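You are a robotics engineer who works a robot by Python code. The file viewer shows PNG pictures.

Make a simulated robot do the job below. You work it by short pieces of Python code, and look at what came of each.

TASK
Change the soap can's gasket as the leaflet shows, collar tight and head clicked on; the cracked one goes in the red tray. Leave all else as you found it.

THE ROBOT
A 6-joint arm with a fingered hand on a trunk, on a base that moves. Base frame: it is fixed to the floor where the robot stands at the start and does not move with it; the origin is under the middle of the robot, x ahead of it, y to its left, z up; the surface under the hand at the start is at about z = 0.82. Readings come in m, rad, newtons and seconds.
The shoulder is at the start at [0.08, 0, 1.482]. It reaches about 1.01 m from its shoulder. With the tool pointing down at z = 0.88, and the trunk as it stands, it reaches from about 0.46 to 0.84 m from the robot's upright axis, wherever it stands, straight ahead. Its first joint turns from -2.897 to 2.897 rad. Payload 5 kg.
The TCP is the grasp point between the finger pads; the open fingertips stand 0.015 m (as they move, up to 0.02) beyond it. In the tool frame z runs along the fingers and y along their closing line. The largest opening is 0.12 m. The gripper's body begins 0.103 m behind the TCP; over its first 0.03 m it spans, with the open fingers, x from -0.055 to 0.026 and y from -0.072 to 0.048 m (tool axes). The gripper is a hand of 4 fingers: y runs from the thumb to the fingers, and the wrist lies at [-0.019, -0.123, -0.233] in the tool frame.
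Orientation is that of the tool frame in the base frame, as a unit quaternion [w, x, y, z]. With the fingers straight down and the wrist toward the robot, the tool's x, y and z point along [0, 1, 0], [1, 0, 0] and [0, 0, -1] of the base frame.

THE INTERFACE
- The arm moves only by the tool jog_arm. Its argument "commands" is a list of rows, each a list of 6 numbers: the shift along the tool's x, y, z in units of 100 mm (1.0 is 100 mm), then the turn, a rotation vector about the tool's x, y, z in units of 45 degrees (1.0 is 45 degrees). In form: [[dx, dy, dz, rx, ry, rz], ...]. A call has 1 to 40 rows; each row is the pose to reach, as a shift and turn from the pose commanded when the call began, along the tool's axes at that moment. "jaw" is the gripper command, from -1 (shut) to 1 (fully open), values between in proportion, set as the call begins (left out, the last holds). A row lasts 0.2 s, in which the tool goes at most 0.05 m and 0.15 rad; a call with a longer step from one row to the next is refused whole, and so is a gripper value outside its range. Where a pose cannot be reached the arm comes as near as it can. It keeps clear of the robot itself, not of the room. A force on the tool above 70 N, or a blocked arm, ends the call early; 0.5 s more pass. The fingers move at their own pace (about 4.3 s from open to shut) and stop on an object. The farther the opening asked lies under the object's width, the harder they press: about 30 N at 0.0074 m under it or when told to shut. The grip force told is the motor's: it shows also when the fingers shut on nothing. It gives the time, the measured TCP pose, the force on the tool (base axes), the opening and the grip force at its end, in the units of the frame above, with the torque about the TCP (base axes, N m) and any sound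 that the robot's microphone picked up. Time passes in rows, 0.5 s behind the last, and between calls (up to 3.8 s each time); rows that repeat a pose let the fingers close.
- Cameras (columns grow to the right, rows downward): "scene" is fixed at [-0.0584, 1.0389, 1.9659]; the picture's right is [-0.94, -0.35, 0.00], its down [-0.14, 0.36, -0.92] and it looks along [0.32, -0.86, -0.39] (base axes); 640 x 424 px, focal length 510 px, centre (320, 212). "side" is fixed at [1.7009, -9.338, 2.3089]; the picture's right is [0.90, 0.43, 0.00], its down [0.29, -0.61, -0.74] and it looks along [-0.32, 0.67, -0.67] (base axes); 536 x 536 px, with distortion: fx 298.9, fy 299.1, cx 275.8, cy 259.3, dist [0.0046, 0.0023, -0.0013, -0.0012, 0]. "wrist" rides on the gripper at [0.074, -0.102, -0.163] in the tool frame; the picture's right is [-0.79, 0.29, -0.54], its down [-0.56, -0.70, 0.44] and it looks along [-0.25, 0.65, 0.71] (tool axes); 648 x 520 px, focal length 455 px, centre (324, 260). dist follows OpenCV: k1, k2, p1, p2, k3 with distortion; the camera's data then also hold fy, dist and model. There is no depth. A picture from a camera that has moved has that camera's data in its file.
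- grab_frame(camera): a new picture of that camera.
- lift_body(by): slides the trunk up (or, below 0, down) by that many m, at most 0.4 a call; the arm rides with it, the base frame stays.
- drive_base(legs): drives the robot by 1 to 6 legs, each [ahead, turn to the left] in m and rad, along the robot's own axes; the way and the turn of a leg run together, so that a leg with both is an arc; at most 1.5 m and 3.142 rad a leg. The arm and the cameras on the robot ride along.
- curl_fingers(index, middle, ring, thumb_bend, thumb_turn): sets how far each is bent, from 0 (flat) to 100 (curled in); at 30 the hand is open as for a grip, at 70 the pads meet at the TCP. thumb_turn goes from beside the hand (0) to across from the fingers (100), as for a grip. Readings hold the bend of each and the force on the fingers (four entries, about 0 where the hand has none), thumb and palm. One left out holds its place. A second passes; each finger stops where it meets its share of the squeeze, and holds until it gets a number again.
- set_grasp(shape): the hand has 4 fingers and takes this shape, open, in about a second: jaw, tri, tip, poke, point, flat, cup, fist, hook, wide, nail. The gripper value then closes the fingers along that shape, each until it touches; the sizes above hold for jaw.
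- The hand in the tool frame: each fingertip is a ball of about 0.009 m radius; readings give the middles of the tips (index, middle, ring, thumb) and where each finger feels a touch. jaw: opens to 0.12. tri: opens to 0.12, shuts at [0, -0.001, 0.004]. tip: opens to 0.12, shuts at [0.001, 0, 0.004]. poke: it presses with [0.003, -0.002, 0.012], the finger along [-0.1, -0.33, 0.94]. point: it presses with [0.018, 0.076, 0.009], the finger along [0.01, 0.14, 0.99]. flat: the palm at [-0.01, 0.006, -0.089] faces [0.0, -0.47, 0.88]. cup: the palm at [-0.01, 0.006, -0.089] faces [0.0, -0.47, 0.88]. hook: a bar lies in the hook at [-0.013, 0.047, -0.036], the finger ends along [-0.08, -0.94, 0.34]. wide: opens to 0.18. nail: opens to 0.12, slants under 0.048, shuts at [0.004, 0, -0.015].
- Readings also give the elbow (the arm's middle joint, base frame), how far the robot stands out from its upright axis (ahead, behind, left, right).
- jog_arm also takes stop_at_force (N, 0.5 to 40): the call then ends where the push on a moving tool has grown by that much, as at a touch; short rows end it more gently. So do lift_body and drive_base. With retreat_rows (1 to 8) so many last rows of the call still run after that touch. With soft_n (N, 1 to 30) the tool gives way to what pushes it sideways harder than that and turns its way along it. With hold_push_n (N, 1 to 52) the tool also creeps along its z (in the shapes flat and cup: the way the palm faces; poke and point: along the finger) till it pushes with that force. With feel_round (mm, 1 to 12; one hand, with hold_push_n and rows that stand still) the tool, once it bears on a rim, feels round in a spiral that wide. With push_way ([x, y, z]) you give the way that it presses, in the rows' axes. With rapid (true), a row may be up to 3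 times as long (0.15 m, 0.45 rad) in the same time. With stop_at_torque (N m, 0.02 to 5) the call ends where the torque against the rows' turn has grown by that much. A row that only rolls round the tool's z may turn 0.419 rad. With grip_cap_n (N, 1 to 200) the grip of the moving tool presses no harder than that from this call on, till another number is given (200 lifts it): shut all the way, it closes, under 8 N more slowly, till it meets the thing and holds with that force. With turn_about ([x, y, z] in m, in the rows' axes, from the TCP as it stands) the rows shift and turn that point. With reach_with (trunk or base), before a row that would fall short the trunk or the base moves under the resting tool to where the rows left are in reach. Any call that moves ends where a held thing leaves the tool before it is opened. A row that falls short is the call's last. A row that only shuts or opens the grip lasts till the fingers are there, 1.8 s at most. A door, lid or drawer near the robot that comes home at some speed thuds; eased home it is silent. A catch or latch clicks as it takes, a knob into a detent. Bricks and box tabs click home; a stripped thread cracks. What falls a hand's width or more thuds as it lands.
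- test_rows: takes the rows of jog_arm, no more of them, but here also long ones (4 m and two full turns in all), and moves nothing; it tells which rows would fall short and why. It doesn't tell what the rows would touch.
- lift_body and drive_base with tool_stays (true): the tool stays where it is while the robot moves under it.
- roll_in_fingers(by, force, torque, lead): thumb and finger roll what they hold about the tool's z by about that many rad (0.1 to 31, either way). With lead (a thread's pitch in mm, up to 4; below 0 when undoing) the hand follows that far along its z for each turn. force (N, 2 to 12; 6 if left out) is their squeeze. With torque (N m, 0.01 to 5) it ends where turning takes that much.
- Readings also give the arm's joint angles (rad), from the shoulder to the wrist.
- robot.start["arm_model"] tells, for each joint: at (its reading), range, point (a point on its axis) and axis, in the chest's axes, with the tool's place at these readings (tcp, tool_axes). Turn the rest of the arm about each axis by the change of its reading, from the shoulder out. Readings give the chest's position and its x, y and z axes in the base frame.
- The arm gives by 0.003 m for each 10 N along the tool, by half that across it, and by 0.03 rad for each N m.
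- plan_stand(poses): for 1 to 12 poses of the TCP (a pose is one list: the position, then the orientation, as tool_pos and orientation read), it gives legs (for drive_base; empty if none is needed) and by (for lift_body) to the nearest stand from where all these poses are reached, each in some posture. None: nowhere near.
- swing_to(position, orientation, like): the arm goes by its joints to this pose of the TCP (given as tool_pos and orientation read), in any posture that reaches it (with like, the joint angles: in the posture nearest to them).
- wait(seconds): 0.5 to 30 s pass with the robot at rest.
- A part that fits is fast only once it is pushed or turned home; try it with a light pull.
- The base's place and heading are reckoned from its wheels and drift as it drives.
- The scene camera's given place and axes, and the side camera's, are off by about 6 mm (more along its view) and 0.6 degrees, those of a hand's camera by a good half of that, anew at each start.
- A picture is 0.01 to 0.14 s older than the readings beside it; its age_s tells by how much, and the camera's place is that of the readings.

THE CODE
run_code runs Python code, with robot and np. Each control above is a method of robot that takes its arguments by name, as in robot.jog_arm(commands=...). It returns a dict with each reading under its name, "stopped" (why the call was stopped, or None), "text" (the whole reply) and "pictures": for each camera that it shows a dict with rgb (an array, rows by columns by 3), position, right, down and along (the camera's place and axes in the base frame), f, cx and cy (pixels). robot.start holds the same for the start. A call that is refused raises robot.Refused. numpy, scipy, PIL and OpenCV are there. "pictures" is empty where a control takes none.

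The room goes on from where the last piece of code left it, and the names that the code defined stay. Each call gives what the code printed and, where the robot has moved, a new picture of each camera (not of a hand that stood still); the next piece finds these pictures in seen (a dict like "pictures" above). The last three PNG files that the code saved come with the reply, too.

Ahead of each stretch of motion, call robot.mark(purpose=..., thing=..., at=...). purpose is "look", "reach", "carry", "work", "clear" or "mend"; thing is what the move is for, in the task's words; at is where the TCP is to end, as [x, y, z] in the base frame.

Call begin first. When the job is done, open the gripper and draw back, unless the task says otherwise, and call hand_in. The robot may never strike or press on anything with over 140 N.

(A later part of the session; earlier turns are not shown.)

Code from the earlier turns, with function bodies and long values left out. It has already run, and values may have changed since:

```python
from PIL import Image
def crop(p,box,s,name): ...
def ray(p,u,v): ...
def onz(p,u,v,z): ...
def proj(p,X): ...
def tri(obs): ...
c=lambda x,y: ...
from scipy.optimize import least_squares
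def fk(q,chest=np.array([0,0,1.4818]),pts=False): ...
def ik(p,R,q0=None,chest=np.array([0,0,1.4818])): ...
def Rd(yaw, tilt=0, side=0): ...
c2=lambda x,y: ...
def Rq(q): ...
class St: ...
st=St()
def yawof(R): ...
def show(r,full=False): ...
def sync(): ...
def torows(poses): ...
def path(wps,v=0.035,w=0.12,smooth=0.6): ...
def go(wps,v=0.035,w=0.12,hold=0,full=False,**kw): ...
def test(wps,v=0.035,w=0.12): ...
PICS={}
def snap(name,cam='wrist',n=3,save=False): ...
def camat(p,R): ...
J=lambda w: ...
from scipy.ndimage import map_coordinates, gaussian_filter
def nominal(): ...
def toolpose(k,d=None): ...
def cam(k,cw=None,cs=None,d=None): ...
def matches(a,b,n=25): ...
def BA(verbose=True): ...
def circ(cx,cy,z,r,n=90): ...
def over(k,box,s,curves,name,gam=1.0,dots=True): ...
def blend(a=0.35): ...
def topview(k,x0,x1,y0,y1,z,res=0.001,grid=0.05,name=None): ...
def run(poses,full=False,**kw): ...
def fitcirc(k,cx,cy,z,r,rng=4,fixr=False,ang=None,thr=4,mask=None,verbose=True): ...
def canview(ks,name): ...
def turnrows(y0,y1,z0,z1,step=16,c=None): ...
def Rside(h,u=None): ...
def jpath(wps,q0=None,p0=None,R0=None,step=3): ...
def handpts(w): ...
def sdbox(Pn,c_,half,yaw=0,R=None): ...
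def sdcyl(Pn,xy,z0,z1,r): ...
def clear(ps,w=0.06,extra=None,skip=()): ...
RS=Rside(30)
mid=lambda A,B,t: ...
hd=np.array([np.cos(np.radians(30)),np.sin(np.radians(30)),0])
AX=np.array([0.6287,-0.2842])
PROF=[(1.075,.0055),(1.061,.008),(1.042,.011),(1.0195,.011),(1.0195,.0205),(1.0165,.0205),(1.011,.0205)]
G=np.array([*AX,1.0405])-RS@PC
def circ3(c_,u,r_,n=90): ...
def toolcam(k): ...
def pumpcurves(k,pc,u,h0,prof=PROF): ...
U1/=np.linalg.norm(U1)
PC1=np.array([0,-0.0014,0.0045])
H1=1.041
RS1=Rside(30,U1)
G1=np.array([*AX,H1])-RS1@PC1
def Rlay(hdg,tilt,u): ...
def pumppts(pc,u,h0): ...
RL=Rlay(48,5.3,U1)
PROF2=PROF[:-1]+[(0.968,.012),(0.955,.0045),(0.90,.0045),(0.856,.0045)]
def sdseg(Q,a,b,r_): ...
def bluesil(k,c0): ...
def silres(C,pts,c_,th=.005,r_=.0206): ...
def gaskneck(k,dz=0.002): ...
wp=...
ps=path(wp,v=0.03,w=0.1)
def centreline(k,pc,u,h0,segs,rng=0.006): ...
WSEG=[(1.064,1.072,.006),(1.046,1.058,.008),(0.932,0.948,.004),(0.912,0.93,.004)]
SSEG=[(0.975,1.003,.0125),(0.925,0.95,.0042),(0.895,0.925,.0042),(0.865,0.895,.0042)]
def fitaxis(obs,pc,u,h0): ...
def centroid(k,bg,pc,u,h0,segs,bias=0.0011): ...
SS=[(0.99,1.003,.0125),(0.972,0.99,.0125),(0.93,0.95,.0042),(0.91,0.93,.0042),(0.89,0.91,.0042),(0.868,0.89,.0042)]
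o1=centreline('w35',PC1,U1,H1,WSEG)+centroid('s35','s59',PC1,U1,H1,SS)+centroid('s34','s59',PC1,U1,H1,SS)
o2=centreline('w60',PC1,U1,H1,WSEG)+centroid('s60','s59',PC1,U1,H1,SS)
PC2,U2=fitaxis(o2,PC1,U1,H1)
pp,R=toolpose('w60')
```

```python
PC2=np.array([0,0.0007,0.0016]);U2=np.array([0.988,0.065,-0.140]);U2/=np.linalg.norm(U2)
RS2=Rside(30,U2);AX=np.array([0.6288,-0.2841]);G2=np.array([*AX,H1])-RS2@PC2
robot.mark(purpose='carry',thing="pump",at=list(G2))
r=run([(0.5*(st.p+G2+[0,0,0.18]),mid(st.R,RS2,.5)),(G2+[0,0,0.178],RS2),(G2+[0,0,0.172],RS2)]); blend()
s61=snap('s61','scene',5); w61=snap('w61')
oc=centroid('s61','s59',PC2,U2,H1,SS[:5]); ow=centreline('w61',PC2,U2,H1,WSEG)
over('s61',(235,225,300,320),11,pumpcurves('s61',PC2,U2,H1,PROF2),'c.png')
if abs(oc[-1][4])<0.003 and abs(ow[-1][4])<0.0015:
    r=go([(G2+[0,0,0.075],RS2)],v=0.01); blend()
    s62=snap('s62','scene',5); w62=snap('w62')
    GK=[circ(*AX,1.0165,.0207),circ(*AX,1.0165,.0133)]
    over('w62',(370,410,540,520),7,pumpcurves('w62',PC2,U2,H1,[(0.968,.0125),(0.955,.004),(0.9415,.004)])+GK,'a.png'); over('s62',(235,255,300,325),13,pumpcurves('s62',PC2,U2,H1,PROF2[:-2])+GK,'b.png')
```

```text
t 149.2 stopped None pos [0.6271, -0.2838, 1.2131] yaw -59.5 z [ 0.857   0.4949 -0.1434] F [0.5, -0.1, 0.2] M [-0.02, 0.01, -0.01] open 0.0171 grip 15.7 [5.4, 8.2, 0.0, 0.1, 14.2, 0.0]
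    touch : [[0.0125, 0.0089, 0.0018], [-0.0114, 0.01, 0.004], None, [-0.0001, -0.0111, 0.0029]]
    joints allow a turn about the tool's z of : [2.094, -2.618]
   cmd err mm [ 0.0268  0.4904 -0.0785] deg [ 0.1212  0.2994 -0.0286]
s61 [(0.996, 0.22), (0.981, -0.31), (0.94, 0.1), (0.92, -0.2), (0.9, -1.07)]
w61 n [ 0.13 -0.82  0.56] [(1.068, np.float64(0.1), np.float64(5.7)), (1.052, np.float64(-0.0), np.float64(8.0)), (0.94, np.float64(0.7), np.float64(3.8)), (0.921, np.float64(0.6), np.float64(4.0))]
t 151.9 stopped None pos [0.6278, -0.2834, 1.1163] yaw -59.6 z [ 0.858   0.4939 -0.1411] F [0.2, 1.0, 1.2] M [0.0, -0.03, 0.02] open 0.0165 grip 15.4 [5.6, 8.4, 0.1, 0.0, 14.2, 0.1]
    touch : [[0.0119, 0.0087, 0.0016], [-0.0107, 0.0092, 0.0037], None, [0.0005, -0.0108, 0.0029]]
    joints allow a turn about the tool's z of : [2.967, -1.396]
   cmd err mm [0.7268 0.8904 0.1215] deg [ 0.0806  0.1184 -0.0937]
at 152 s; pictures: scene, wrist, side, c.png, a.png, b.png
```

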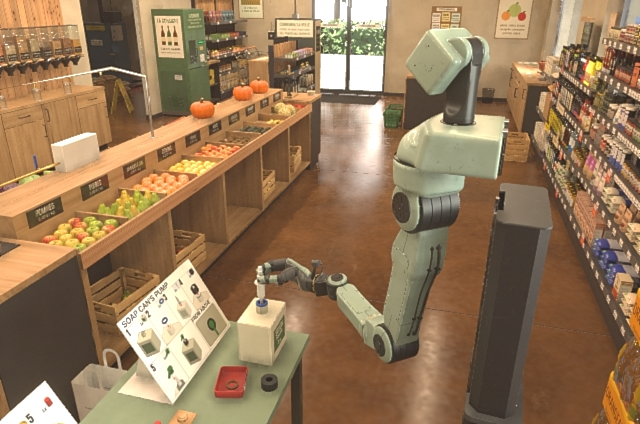

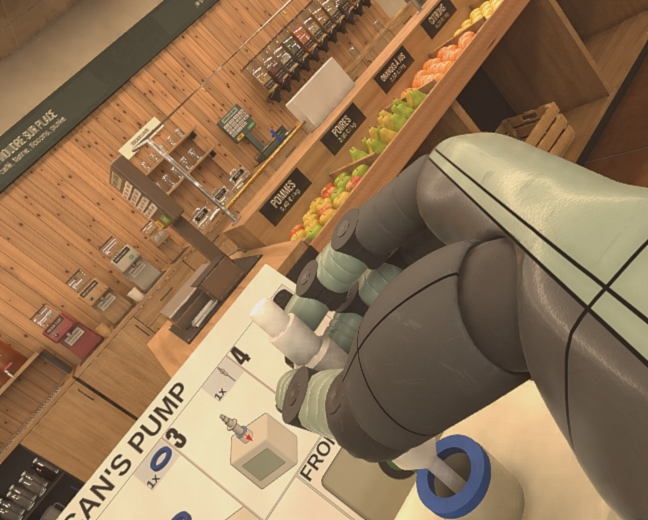

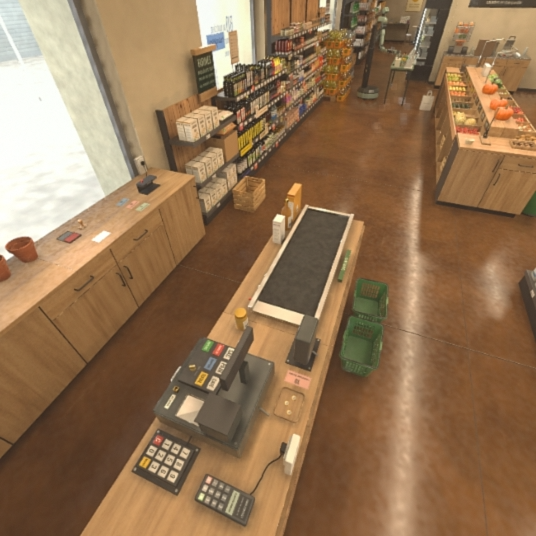

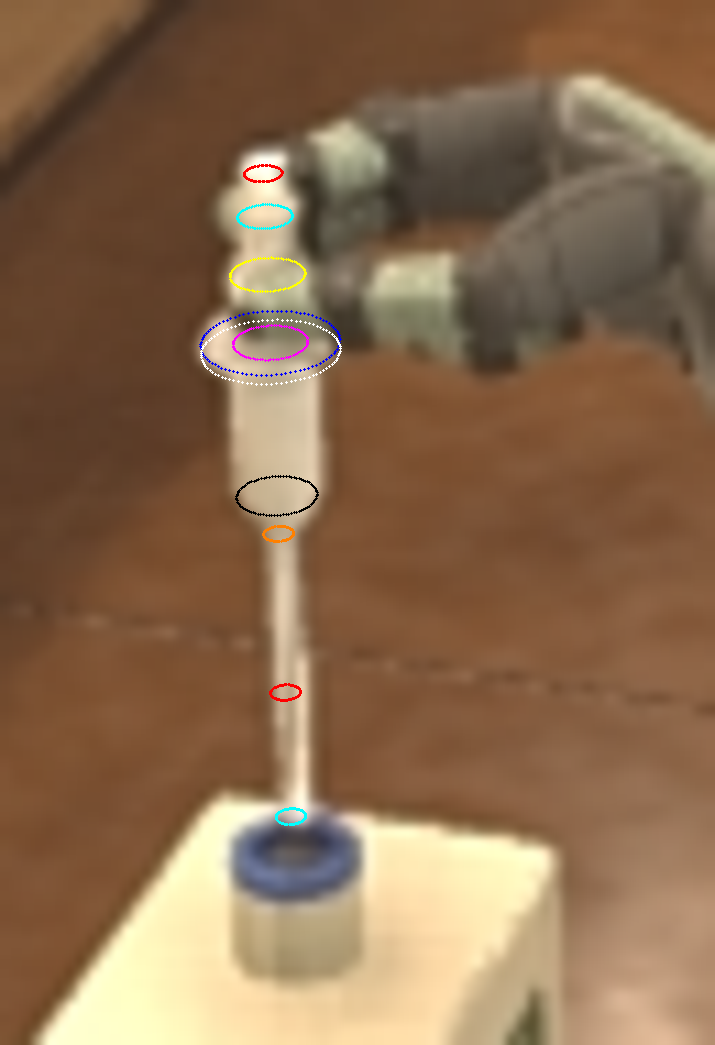

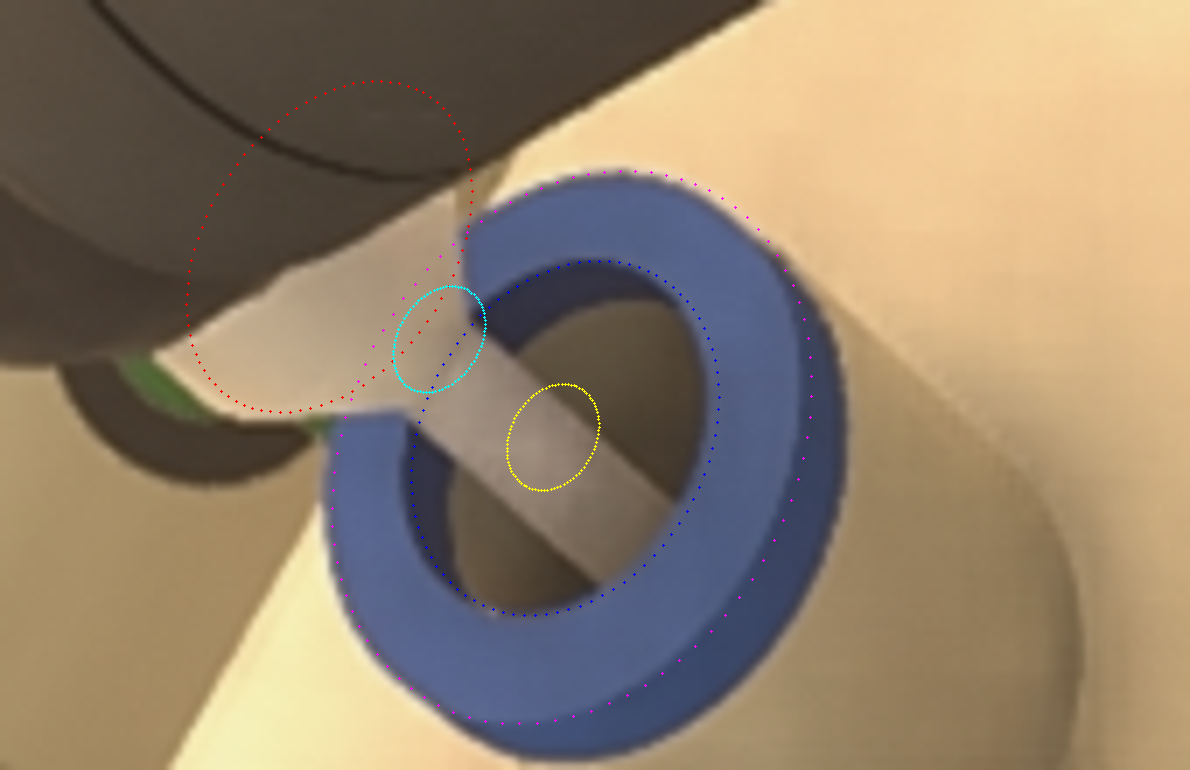

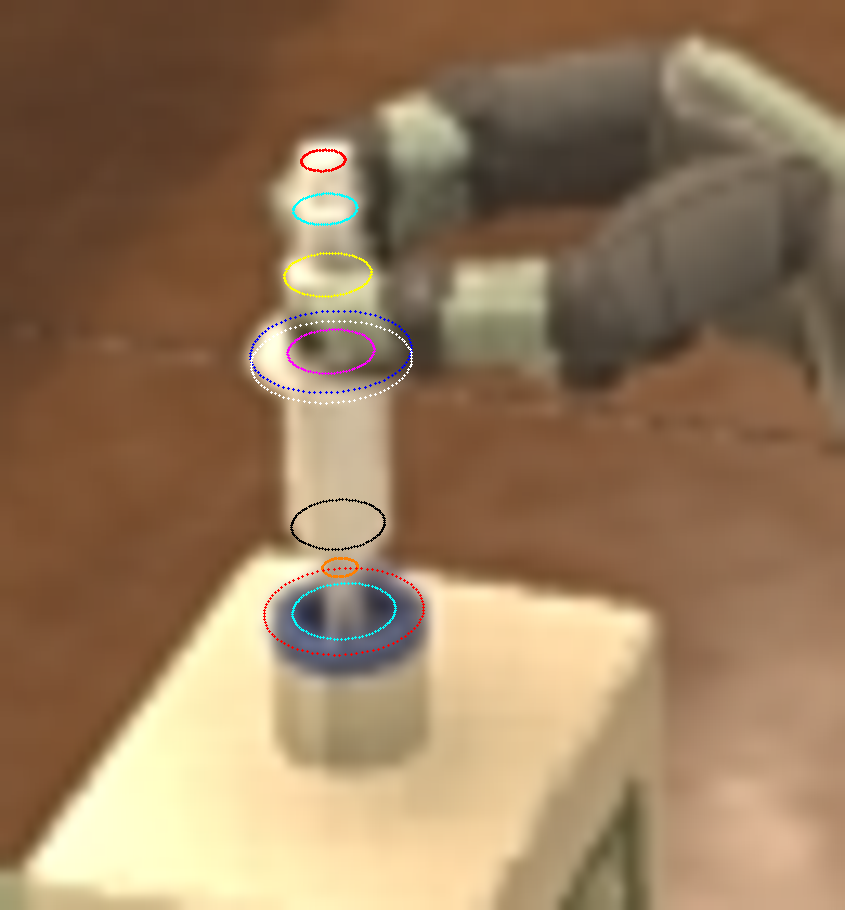

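```python
def mouth(k):
    ow=centreline('w'+k,PC2,U2,H1,[(1.064,1.072,.006),(1.046,1.058,.008),(0.937,0.949,.004)])
    x,uv=fitcirc('w'+k,*AX,1.0165,.0133,ang=[(270,170)],fixr=True,rng=2.5)
    pp,R=toolpose('w'+k);A=pp+R@ow[-1][2];n1=R@ow[-1][3];e1=(np.r_[x[:2],1.0165]-A)@n1
    os_=centreline('s'+k,PC2,U2,H1,[(0.975,1.003,.0128)]);oc=centroid('s'+k,'s59',PC2,U2,H1,[(0.975,1.003,.0125)])
    n2=R@oc[0][3];B=pp+R@oc[0][2];B2=pp+R@os_[0][2]+0.0011*n2
    e2=(np.r_[AX,B[2]]-B)@n2;e3=(np.r_[AX,B[2]]-B2)@n2
    d=np.linalg.solve([n1[:2],n2[:2]],[e1,(e2+e3)/2]);print('n1',n1,'n2',n2,'e mm',e1*1e3,e2*1e3,e3*1e3,'move mm',d*1e3);return d
d=mouth('62')
# first grip for reference (came out of the bore freely)
_=centreline('s33',PC1,U1,H1,[(0.975,1.003,.0128)]);oc=centroid('s33','s59',PC1,U1,H1,[(0.975,1.003,.0125)]);pp,R=toolpose('s33');B=pp+R@oc[0][2];print((np.r_[AX,B[2]]-B)@(R@oc[0][3])*1e3)
```

```text
w62 n [ 0.13 -0.82  0.56] [(1.068, np.float64(-0.3), np.float64(6.0)), (1.052, np.float64(-0.0), np.float64(7.9)), (0.943, np.float64(1.7), np.float64(4.0))]
w62 c [ 0.6297 -0.2837] r 0.0133 inl 91 91 px [448.6 471.6]
s62 n [0.14 0.05 0.99] [(0.989, np.float64(-0.5), np.float64(13.4))]
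s62 [(0.989, 1.1)]
n1 [0.0745 0.9972 0.0008] n2 [ 0.8867  0.4623 -0.0008] e mm -1.8954109960498147 -1.69811511743935 -1.2019550664344663 move mm [-0.6705 -1.8506]
s33 n [0.11 0.05 0.99] [(0.989, np.float64(-0.3), np.float64(13.1))]
s33 [(0.989, 0.74)]
-0.9551121105627889
at 152 s; pictures: none, as the robot has not moved
```

```python
pp,R=toolpose('w62')
dl=R.T@np.array([0.0003,0.0017,0]);U2=U2-dl/0.11;U2/=np.linalg.norm(U2);PC2=PC2+dl*0.1
RS2=Rside(30,U2)
# keep the tube point at mouth level, shifted by the measured correction
tube_now=st.p+st.R@(PC2+U2*(0.943-H1));tgt=tube_now[:2]+[-0.0004,-0.0018]
G2=np.array([*tgt,H1])-RS2@PC2;print(tgt,G2)
r=run([(G2+[0,0,dz],RS2) for dz in (.072,.067,.062,.059)])
s63=snap('s63','scene',5); w63=snap('w63')
over('w63',(360,400,530,520),7,pumpcurves('w63',PC2,U2,H1,[(0.968,.0125),(0.9575,.004),(0.9415,.004)])+GK,'a.png'); over('s63',(235,255,300,325),13,pumpcurves('s63',PC2,U2,H1,PROF2[:-2])+GK,'b.png')
d=mouth('63')
```

```text
[ 0.6289 -0.2839] [ 0.6271 -0.2842  1.0412]
t 153.0 stopped None pos [0.6274, -0.2844, 1.1012] yaw -59.5 z [ 0.8585  0.4927 -0.1427] F [-0.7, -0.3, 0.4] M [0.02, 0.02, 0.0] open 0.0165 grip 16.2 [5.7, 8.3, 0.0, 0.0, 14.3, 0.0]
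    touch : [[0.0123, 0.0088, 0.002], [-0.012, 0.01, 0.0044], None, [0.0007, -0.0114, 0.0024]]
    joints allow a turn about the tool's z of : [2.967, -1.222]
   cmd err mm [ 0.2756 -0.1828  1.0111] deg [ 0.0729 -0.4461 -0.1257]
w63 n [ 0.15 -0.82  0.56] [(1.068, np.float64(-0.1), np.float64(6.0)), (1.052, np.float64(-0.0), np.float64(8.0)), (0.943, np.float64(0.1), np.float64(4.1))]
w63 c [ 0.6295 -0.2837] r 0.0133 inl 83 84 px [429.  459.8]
s63 n [0.15 0.06 0.99] [(0.989, np.float64(-0.4), np.float64(13.4))]
s63 [(0.989, 0.56)]
n1 [0.08   0.9968 0.0019] n2 [0.889  0.4578 0.0075] e mm 0.15194219429202419 -1.2891930517664754 -1.4341743806367104 move mm [-1.6796  0.2873]
at 153 s; pictures: scene, wrist, side, a.png, b.png
```

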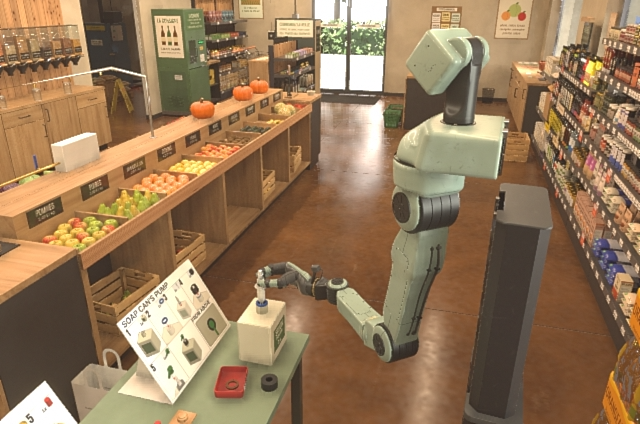

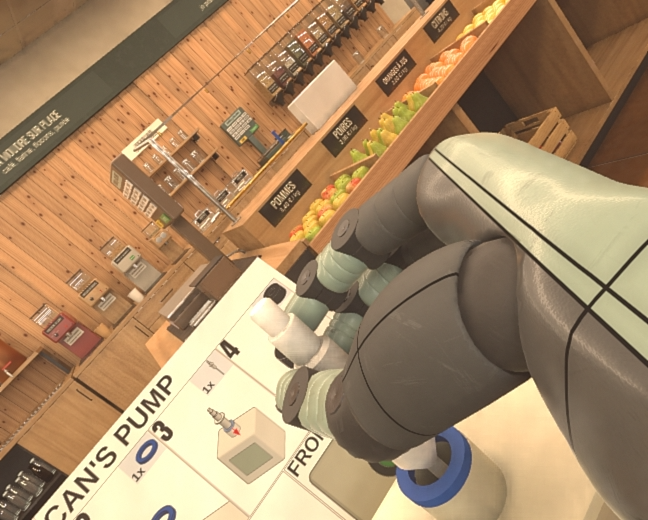

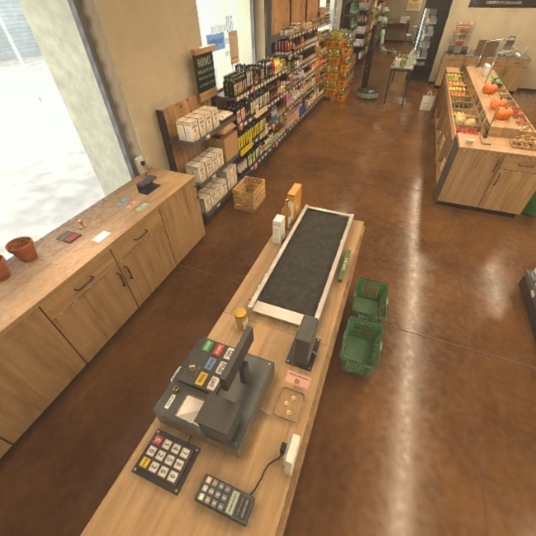

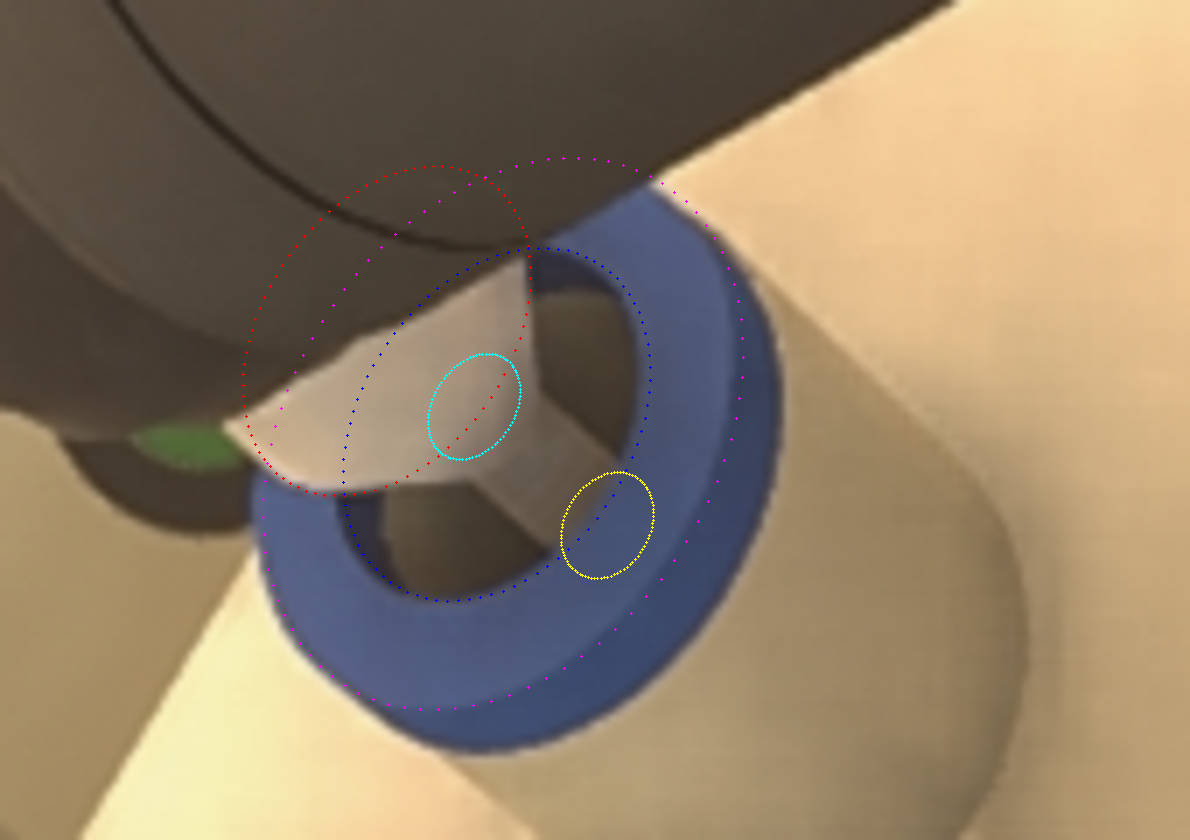

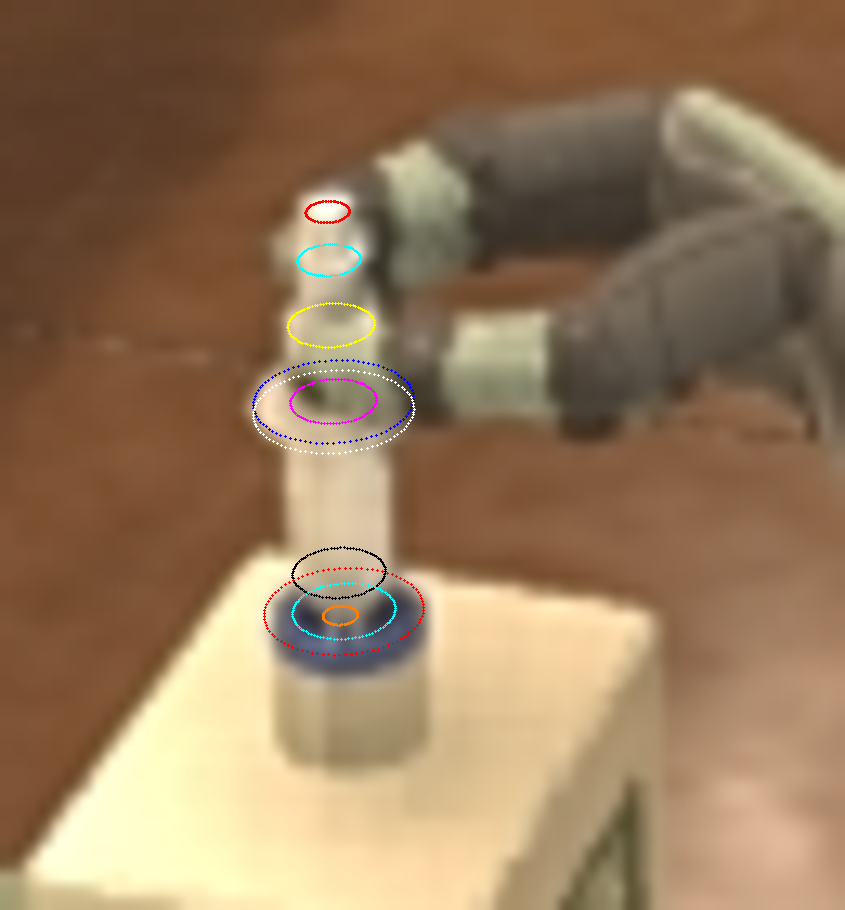

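```python
G2=G2+[-0.0005,0.0002,0]
r=run([(G2+[0,0,dz],RS2) for dz in (.056,.053,.050,.047,.044,.041,.038,.034,.030,.025,.020,.015,.011,.007,.004,.002,.0005,-.001,-.002,-.003,-.004)],stop_at_force=4,full=True)
s64=snap('s64','scene',5); w64=snap('w64')
print('dz',st.p[2]-G2[2])
cs2=[circ(*AX,z,r_) for z,r_ in PROF]
over('w64',(220,260,520,520),4,cs2,'a.png'); over('s64',(235,265,300,325),15,[],'b.png')
```

```text
time: 157.7
tool_pos: [0.6274, -0.2841, 1.0402]
orientation: [-0.143, 0.723, 0.224, 0.638]
ft_force: [0.7, -0.3, 1.0]
moment: [0.01, -0.01, -0.03]
opening: 0.0161
finger_force: 15.4
shape: tri
bend: [66.0, 66.0, 100.0, 64.0, 100.0]
finger forces: [5.0, 9.2, 0.0, 0.0, 14.2, 0.1]
fingertips: [[0.0124, 0.0154, 0.0035], [-0.0114, 0.0156, 0.0039], [-0.0324, -0.0046, -0.0776], [0.0002, -0.0175, 0.0025]]
touch: [[0.0121, 0.0081, 0.0016], [-0.0111, 0.0097, 0.0038], -, [0.0006, -0.0111, 0.0031]]
joint angles: [0.806, 0.117, 0.0, 1.237, 1.726, -0.691, -0.407]
elbow: [0.1408, -0.0603, 1.1535]
joints allow a turn about the tool's z of: [2.618, -0.698]
trunk travel left (down, up): [-0.835, 0.005]
robot x, y, heading: [-0.0006, -0.0011, -0.002]
stands out: [0.652, 0.296, 0.338, 0.383]
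chest position: [-0.0001, -0.0, 1.556]
chest axes: [[1.0, 0.0001, 0.0001], [-0.0001, 1.0, 0.0], [-0.0001, 0.0, 1.0]]
stopped in row 21: the force on the tool changed by as much as was asked; the commanded pose now lies on the row's line, as far along as the tool got
   cmd err mm [ 0.7756 -0.0828  0.0111] deg [ 0.0307 -0.2902 -0.135 ]
dz -0.0009999999999998899
at 158 s; pictures: scene, wrist, side, a.png, b.png
```

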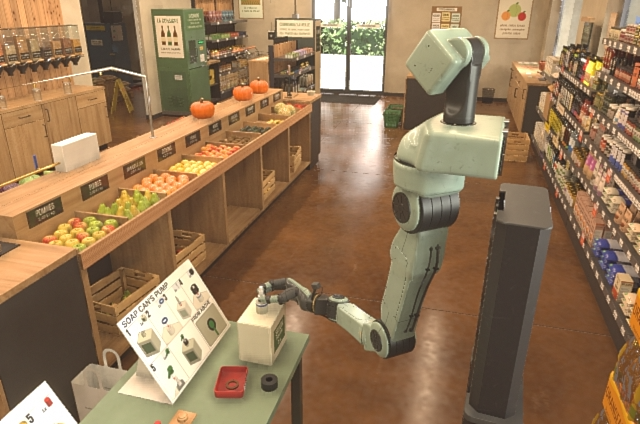

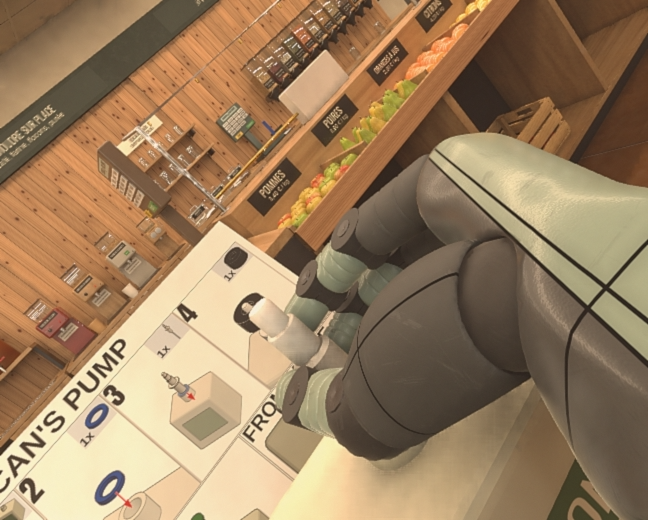

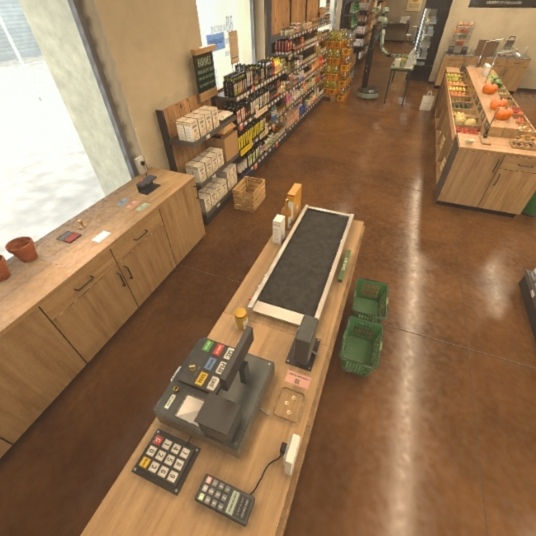

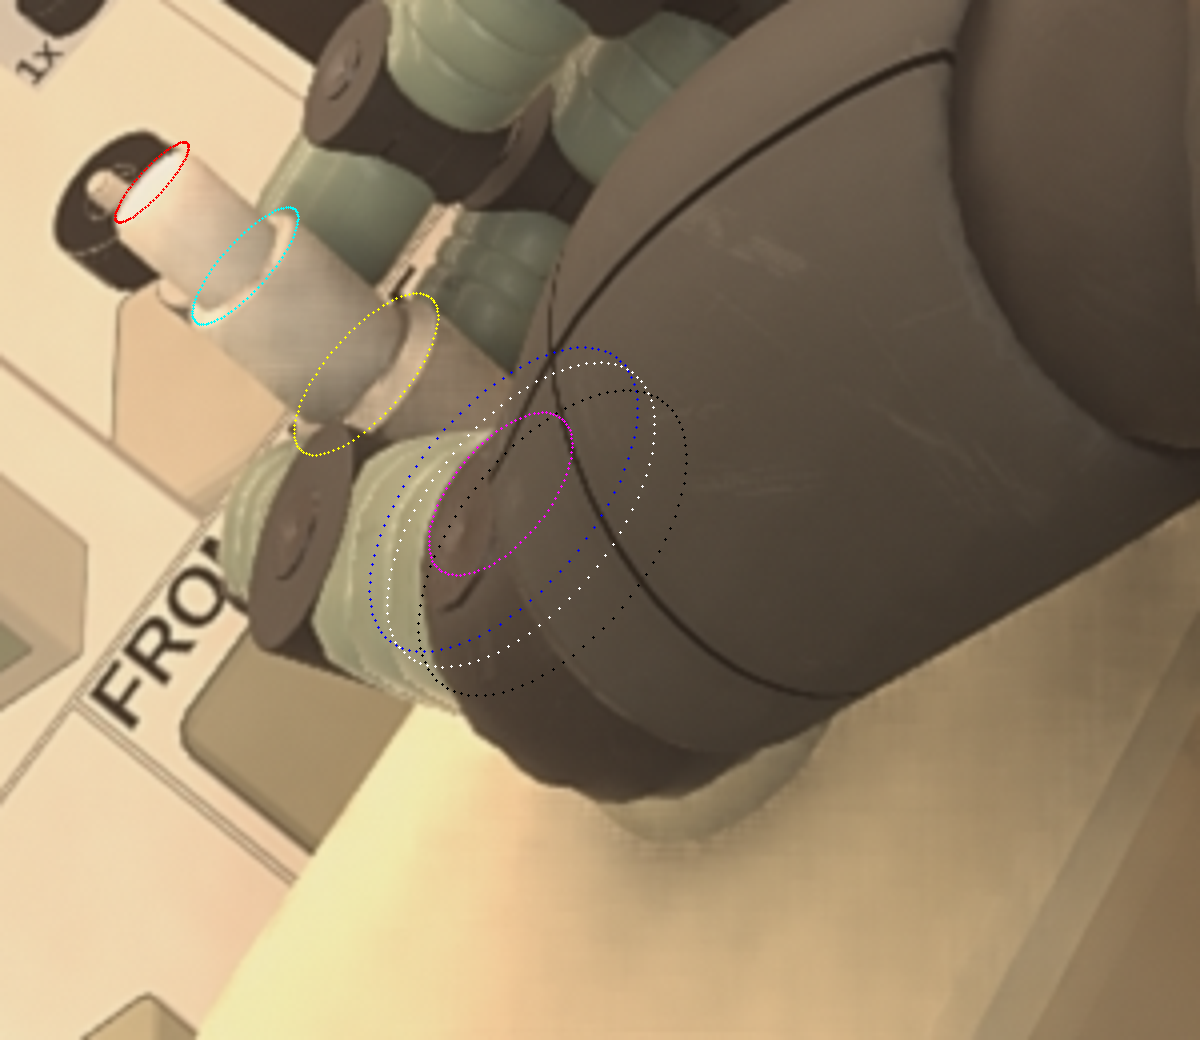

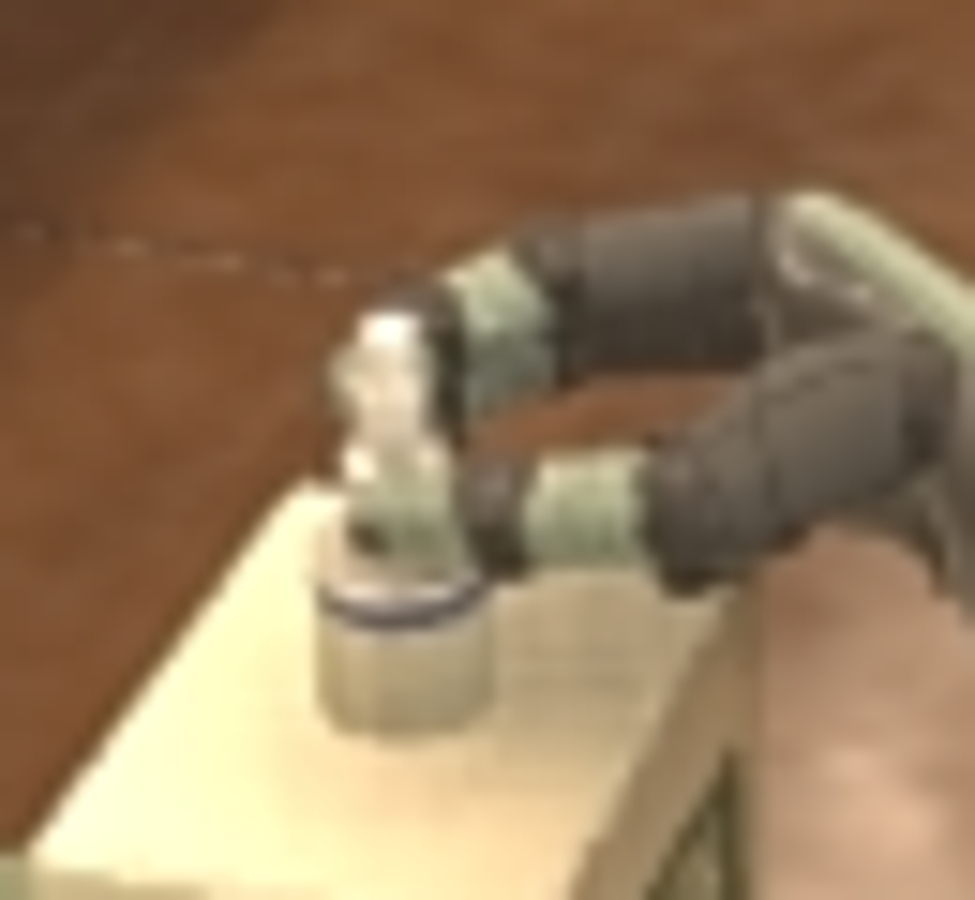

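```python
robot.mark(purpose='clear',thing="pump",at=list(st.p-0.05*hd))
r=run([(st.p,st.R)],jaw=J(0.042))
r=go([(st.p-0.045*hd+[0,0,0.003],st.R)],v=0.018,jaw=J(0.066)); blend()
w65=snap('w65'); s65=snap('s65','scene',5)
over('w65',(190,280,380,450),6,[],'a.png')
CP=toolpose('w29')[0]; print(CP)
x,uv=fitcirc('w29',*CP[:2],0.8455,.0267)
wp=[(G-0.095*hd+[0,0.01,0.015],mid(Rd(10),RS,0.93)),([0.525,-0.14,1.04],mid(Rd(10),RS,0.35)),([*CP[:2],0.905],Rd(10)),([*CP[:2],0.875],Rd(10))]
ps=path(wp);clear(ps,0.066)
robot.mark(purpose='reach',thing="collar",at=list(CP))
r=run(ps); blend()
w66=snap('w66'); s66=snap('s66','scene',5)
x,uv=fitcirc('w66',*CP[:2],0.8455,.0267)
Image.fromarray(np.hstack([PICS[k]['rgb'][275:325,240:290] for k in ('s28','s66')])).resize((1500,750),Image.BICUBIC).save('b.png')
```

```text
t 159.2 stopped None pos [0.6275, -0.2841, 1.0399] yaw -59.5 z [ 0.8581  0.4927 -0.1446] F [0.0, -0.5, 0.1] M [0.0, 0.0, -0.01] open 0.0419 grip 0.0 [0.1, 0.0, 0.0, 0.1, 0.0, 0.1]
    mean force : [0.01, -0.24, 0.47]
    joints allow a turn about the tool's z of : [2.618, -0.698]
   cmd err mm [ 0.8756 -0.0828 -0.2889] deg [ 0.1865 -0.248  -0.1451]
t 160.7 stopped None pos [0.5877, -0.3074, 1.0433] yaw -59.5 z [ 0.8581  0.4927 -0.1446] F [0.3, 0.7, -1.0] M [0.03, -0.01, -0.03] open 0.063 grip 0.1 [0.0, 0.0, 0.1, 0.1, 0.1, 0.1]
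    joints allow a turn about the tool's z of : [2.793, -0.873]
   cmd err mm [ 0.0468 -0.8828  0.1111] deg [ 0.1865 -0.248  -0.1451]
[ 0.5318 -0.1248  0.8359]
w29 c [ 0.5325 -0.1251] r 0.0268 inl 67 70 px [328.4 349. ]
18 rows; ik err 0.0000 dq 0.11 {'table': (0.04, 17, 0), 'can': (0.033, 0, 20), 'pump': (0.039, 4, 0), 'neck': (0.04, 5, 8), 'collar': (0.019, 17, 8), 'tray': (0.027, 17, 0)}
t 164.7 stopped None pos [0.5325, -0.1251, 0.8746] yaw 10.2 z [-0.0015  0.0013 -1.    ] F [-0.1, 0.5, -0.2] M [0.05, -0.02, -0.01] open 0.0632 grip 0.0 [0.0, 0.1, 0.1, 0.0, 0.1, 0.0]
    joints allow a turn about the tool's z of : [3.316, -2.443]
   cmd err mm [ 0.677 -0.258 -0.4  ] deg [0.0737 0.0878 0.2274]
w66 c [ 0.5324 -0.1243] r 0.0269 inl 91 96 px [283.5 373. ]
at 165 s; pictures: scene, wrist, side, a.png, b.png
```

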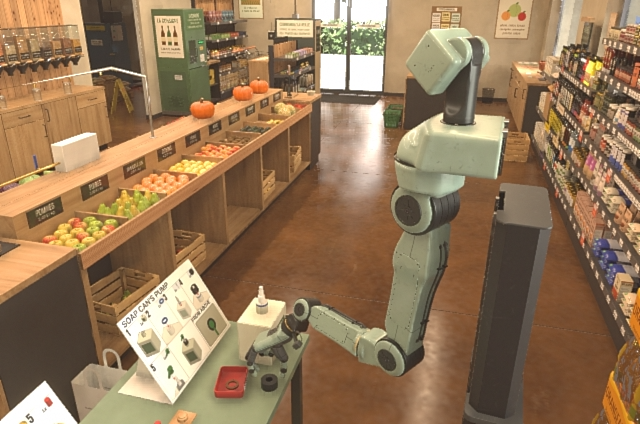

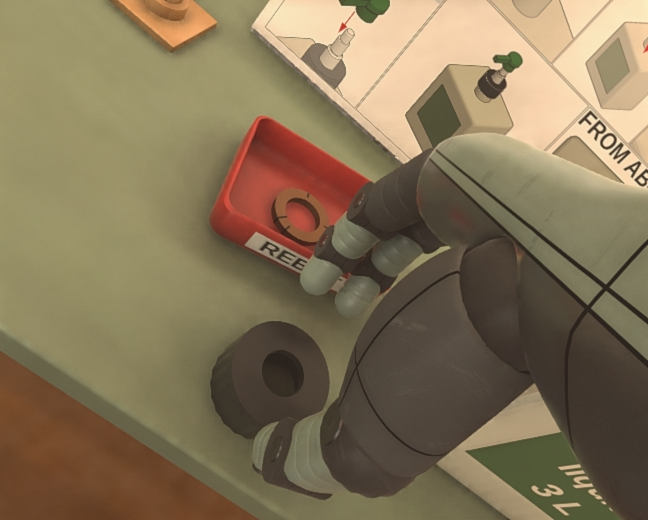

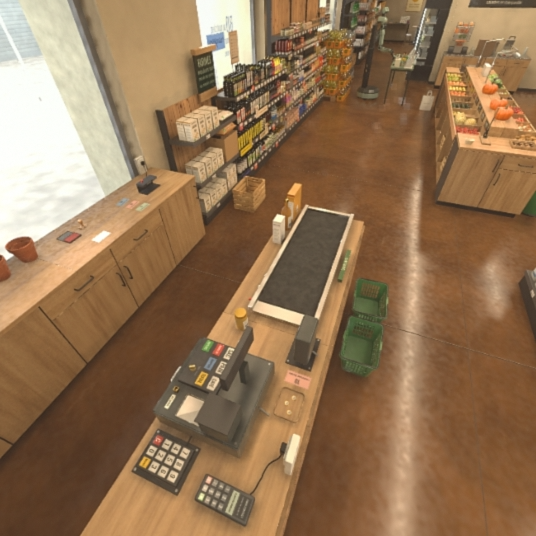

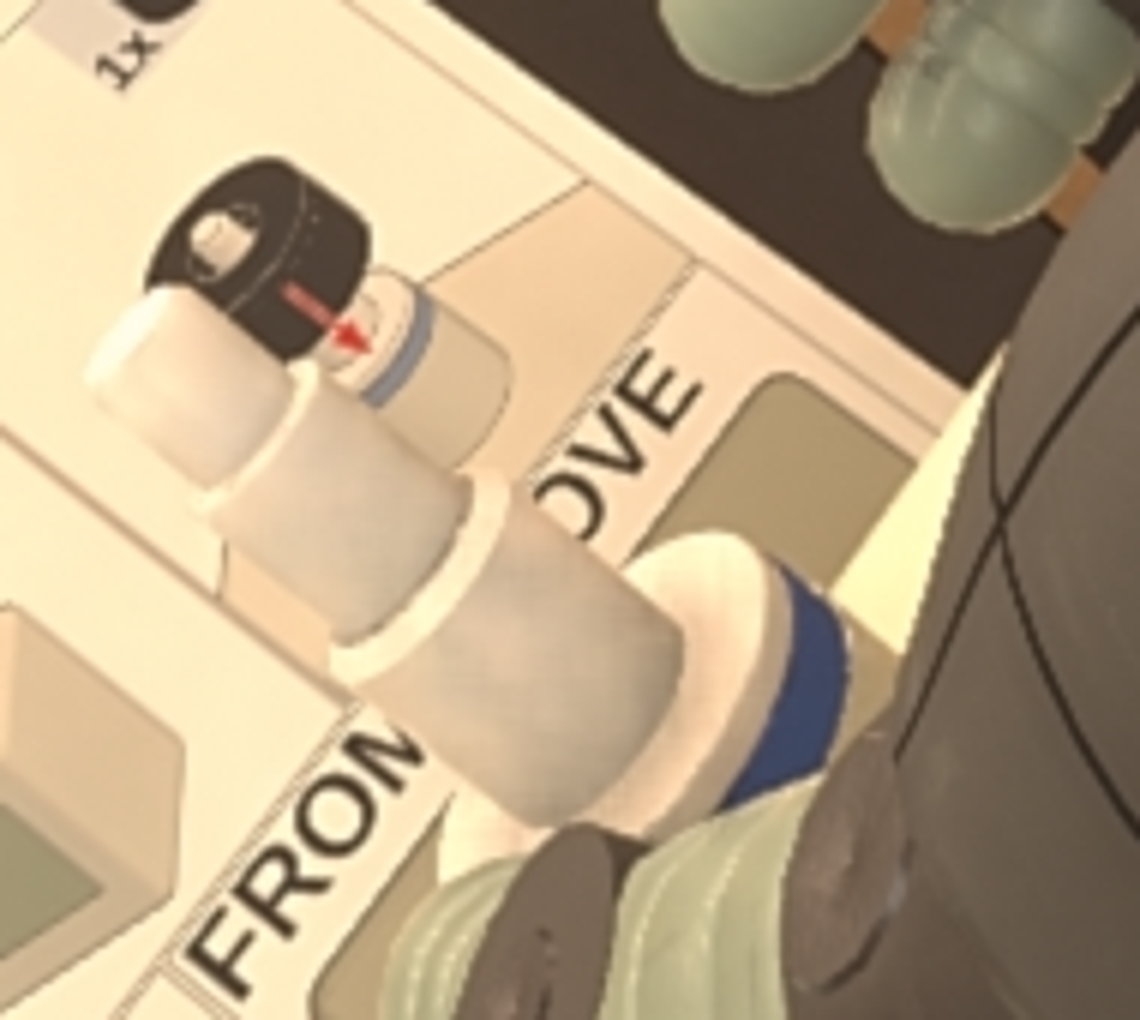

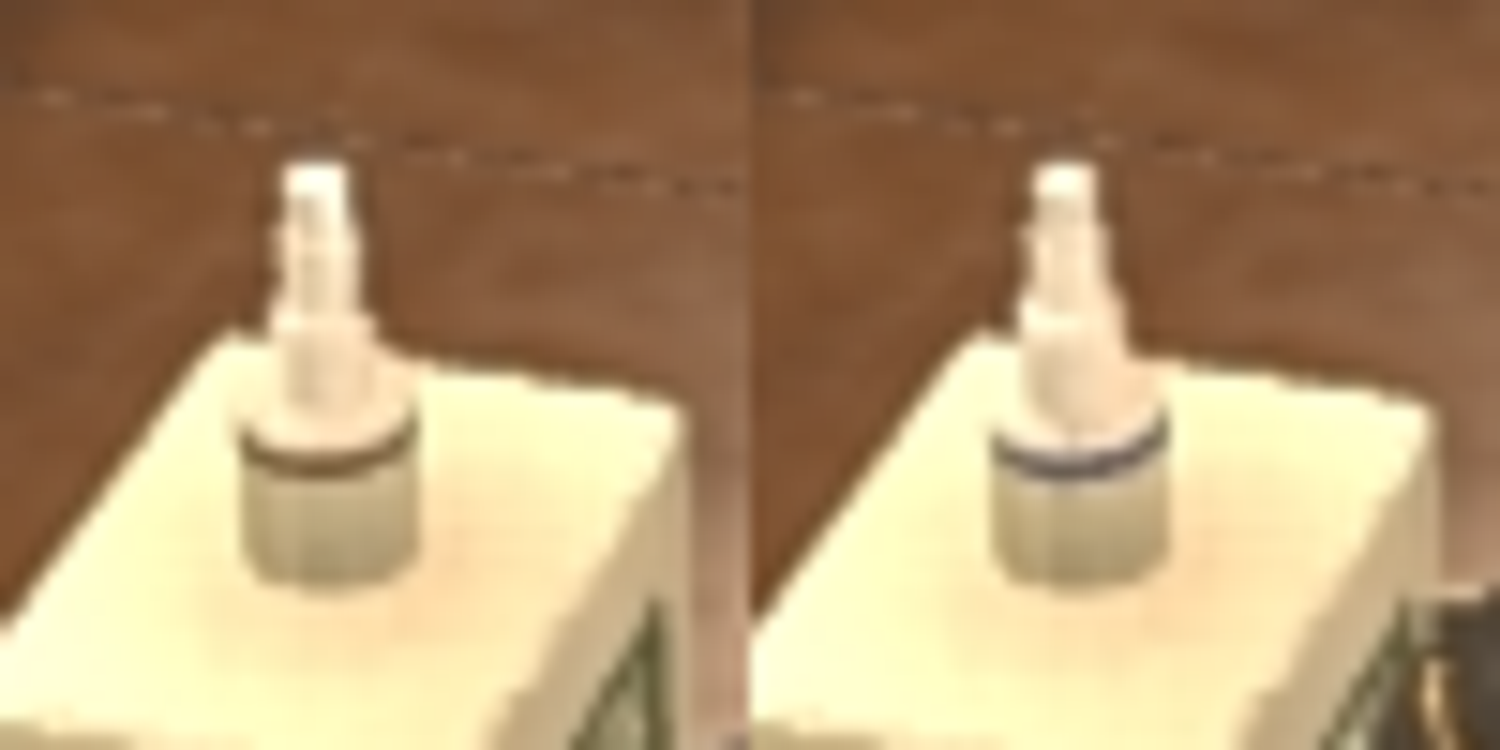

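```python
r=go([([0.5323,-0.1247,0.8365],Rd(10))],v=0.015); blend()
w67=snap('w67')
r=run([(st.p,st.R)]*2,jaw=-1,grip_cap_n=20)
w68=snap('w68');fitcirc('w68',*CP[:2],0.8455,.0267)
ff=r['finger forces']
assert min(ff[0],ff[1])>3 and ff[4]>8
robot.mark(purpose='carry',thing="collar",at=[*AX,1.025])
wp=[([0.532,-0.125,0.90],Rd(10)),([0.535,-0.125,1.05],Rd(14)),([0.60,-0.235,1.118],Rd(45)),([*AX,1.112],Rd(60))]
ps=path(wp);clear(ps,0.05,np.array([[0,0,0.0,0.027]]),skip=('collar','lpump'))
r=run(ps); blend()
w69=snap('w69'); s69=snap('s69','scene',5)
pp,R=toolpose('w69');a,_=fitcirc('w69',*pp[:2],pp[2]+0.009,.0267);b,_=fitcirc('w69',*AX,1.0115,.0207,ang=[(90,230)],fixr=True,rng=2.5);print((b-a)[:2]*1e3)
pp,R=toolpose('w26');a0,_=fitcirc('w26',*pp[:2],pp[2]+0.0095,.0267);b0,_=fitcirc('w26',*(AX+[0.001,0.001]),1.0115,.0207,ang=[(90,230)],fixr=True,rng=2.5);print((b0-a0)[:2]*1e3)
pp,R=toolpose('w69')
over('w69',(170,280,400,470),5,[circ(*a[:2],pp[2]+.009,.0267),circ(*b[:2],1.0115,.0207),circ(*b[:2],1.042,.011)],'a.png')
```

```text
t 166.0 stopped None pos [0.5325, -0.125, 0.838] yaw 10.1 z [ 0.  0. -1.] F [0.4, 0.7, 0.2] M [-0.04, -0.03, 0.0] open 0.0632 grip 0.1 [0.0, 0.0, 0.1, 0.0, 0.1, 0.0]
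    joints allow a turn about the tool's z of : [2.967, -1.745]
   cmd err mm [ 0.2 -0.3  1.5] deg [-0.     -0.      0.1395]
t 167.9 stopped None pos [0.5324, -0.1251, 0.838] yaw 10.1 z [ 0.  0. -1.] F [0.0, -0.1, 0.3] M [0.03, 0.0, 0.03] open 0.0462 grip 19.9 [9.1, 9.6, 0.0, 0.1, 18.9, 0.0]
    mean force : [0.0, 0.09, 0.28]
    touch : [[0.0077, 0.026, 0.0042], [-0.0103, 0.0255, 0.0041], None, [0.0006, -0.0258, 0.0027]]
    joints allow a turn about the tool's z of : [2.967, -1.745]
   cmd err mm [ 0.03  -0.295  0.975] deg [-0.     -0.      0.0907]
w68 c [ 0.5348 -0.1256] r 0.0273 inl 27 32 px [328.9 347.8]
15 rows; ik err 0.0000 dq 0.16 {'table': (0.005, 0, 64), 'can': (0.034, 1, 38), 'pump': (0.009, 14, 64), 'tray': (0.021, 0, 1)}
t 171.4 stopped None pos [0.6272, -0.283, 1.1133] yaw 60.0 z [-0.0005 -0.0019 -1.    ] F [0.2, -0.6, 0.6] M [-0.02, 0.03, -0.01] open 0.0461 grip 20.1 [8.8, 10.3, 0.0, 0.0, 19.3, 0.0]
    touch : [[0.0079, 0.0255, 0.0035], [-0.012, 0.0263, 0.0044], None, [0.0005, -0.0261, 0.0024]]
    joints allow a turn about the tool's z of : [3.142, -0.698]
   cmd err mm [-1.6  1.1  1.3] deg [-0.1107  0.0297 -0.0178]
w69 c [ 0.6303 -0.2831] r 0.0278 inl 32 46 px [331.2 349.8]
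w69 c [ 0.6291 -0.2822] r 0.0207 inl 41 45 px [229.3 403.9]
[-1.2046  0.8964]
w26 c [ 0.6283 -0.2834] r 0.0268 inl 51 55 px [326.8 348.5]
w26 c [ 0.6292 -0.2823] r 0.0207 inl 42 44 px [229.1 402. ]
[0.9084 1.1394]
at 171 s; pictures: scene, wrist, side, a.png
```

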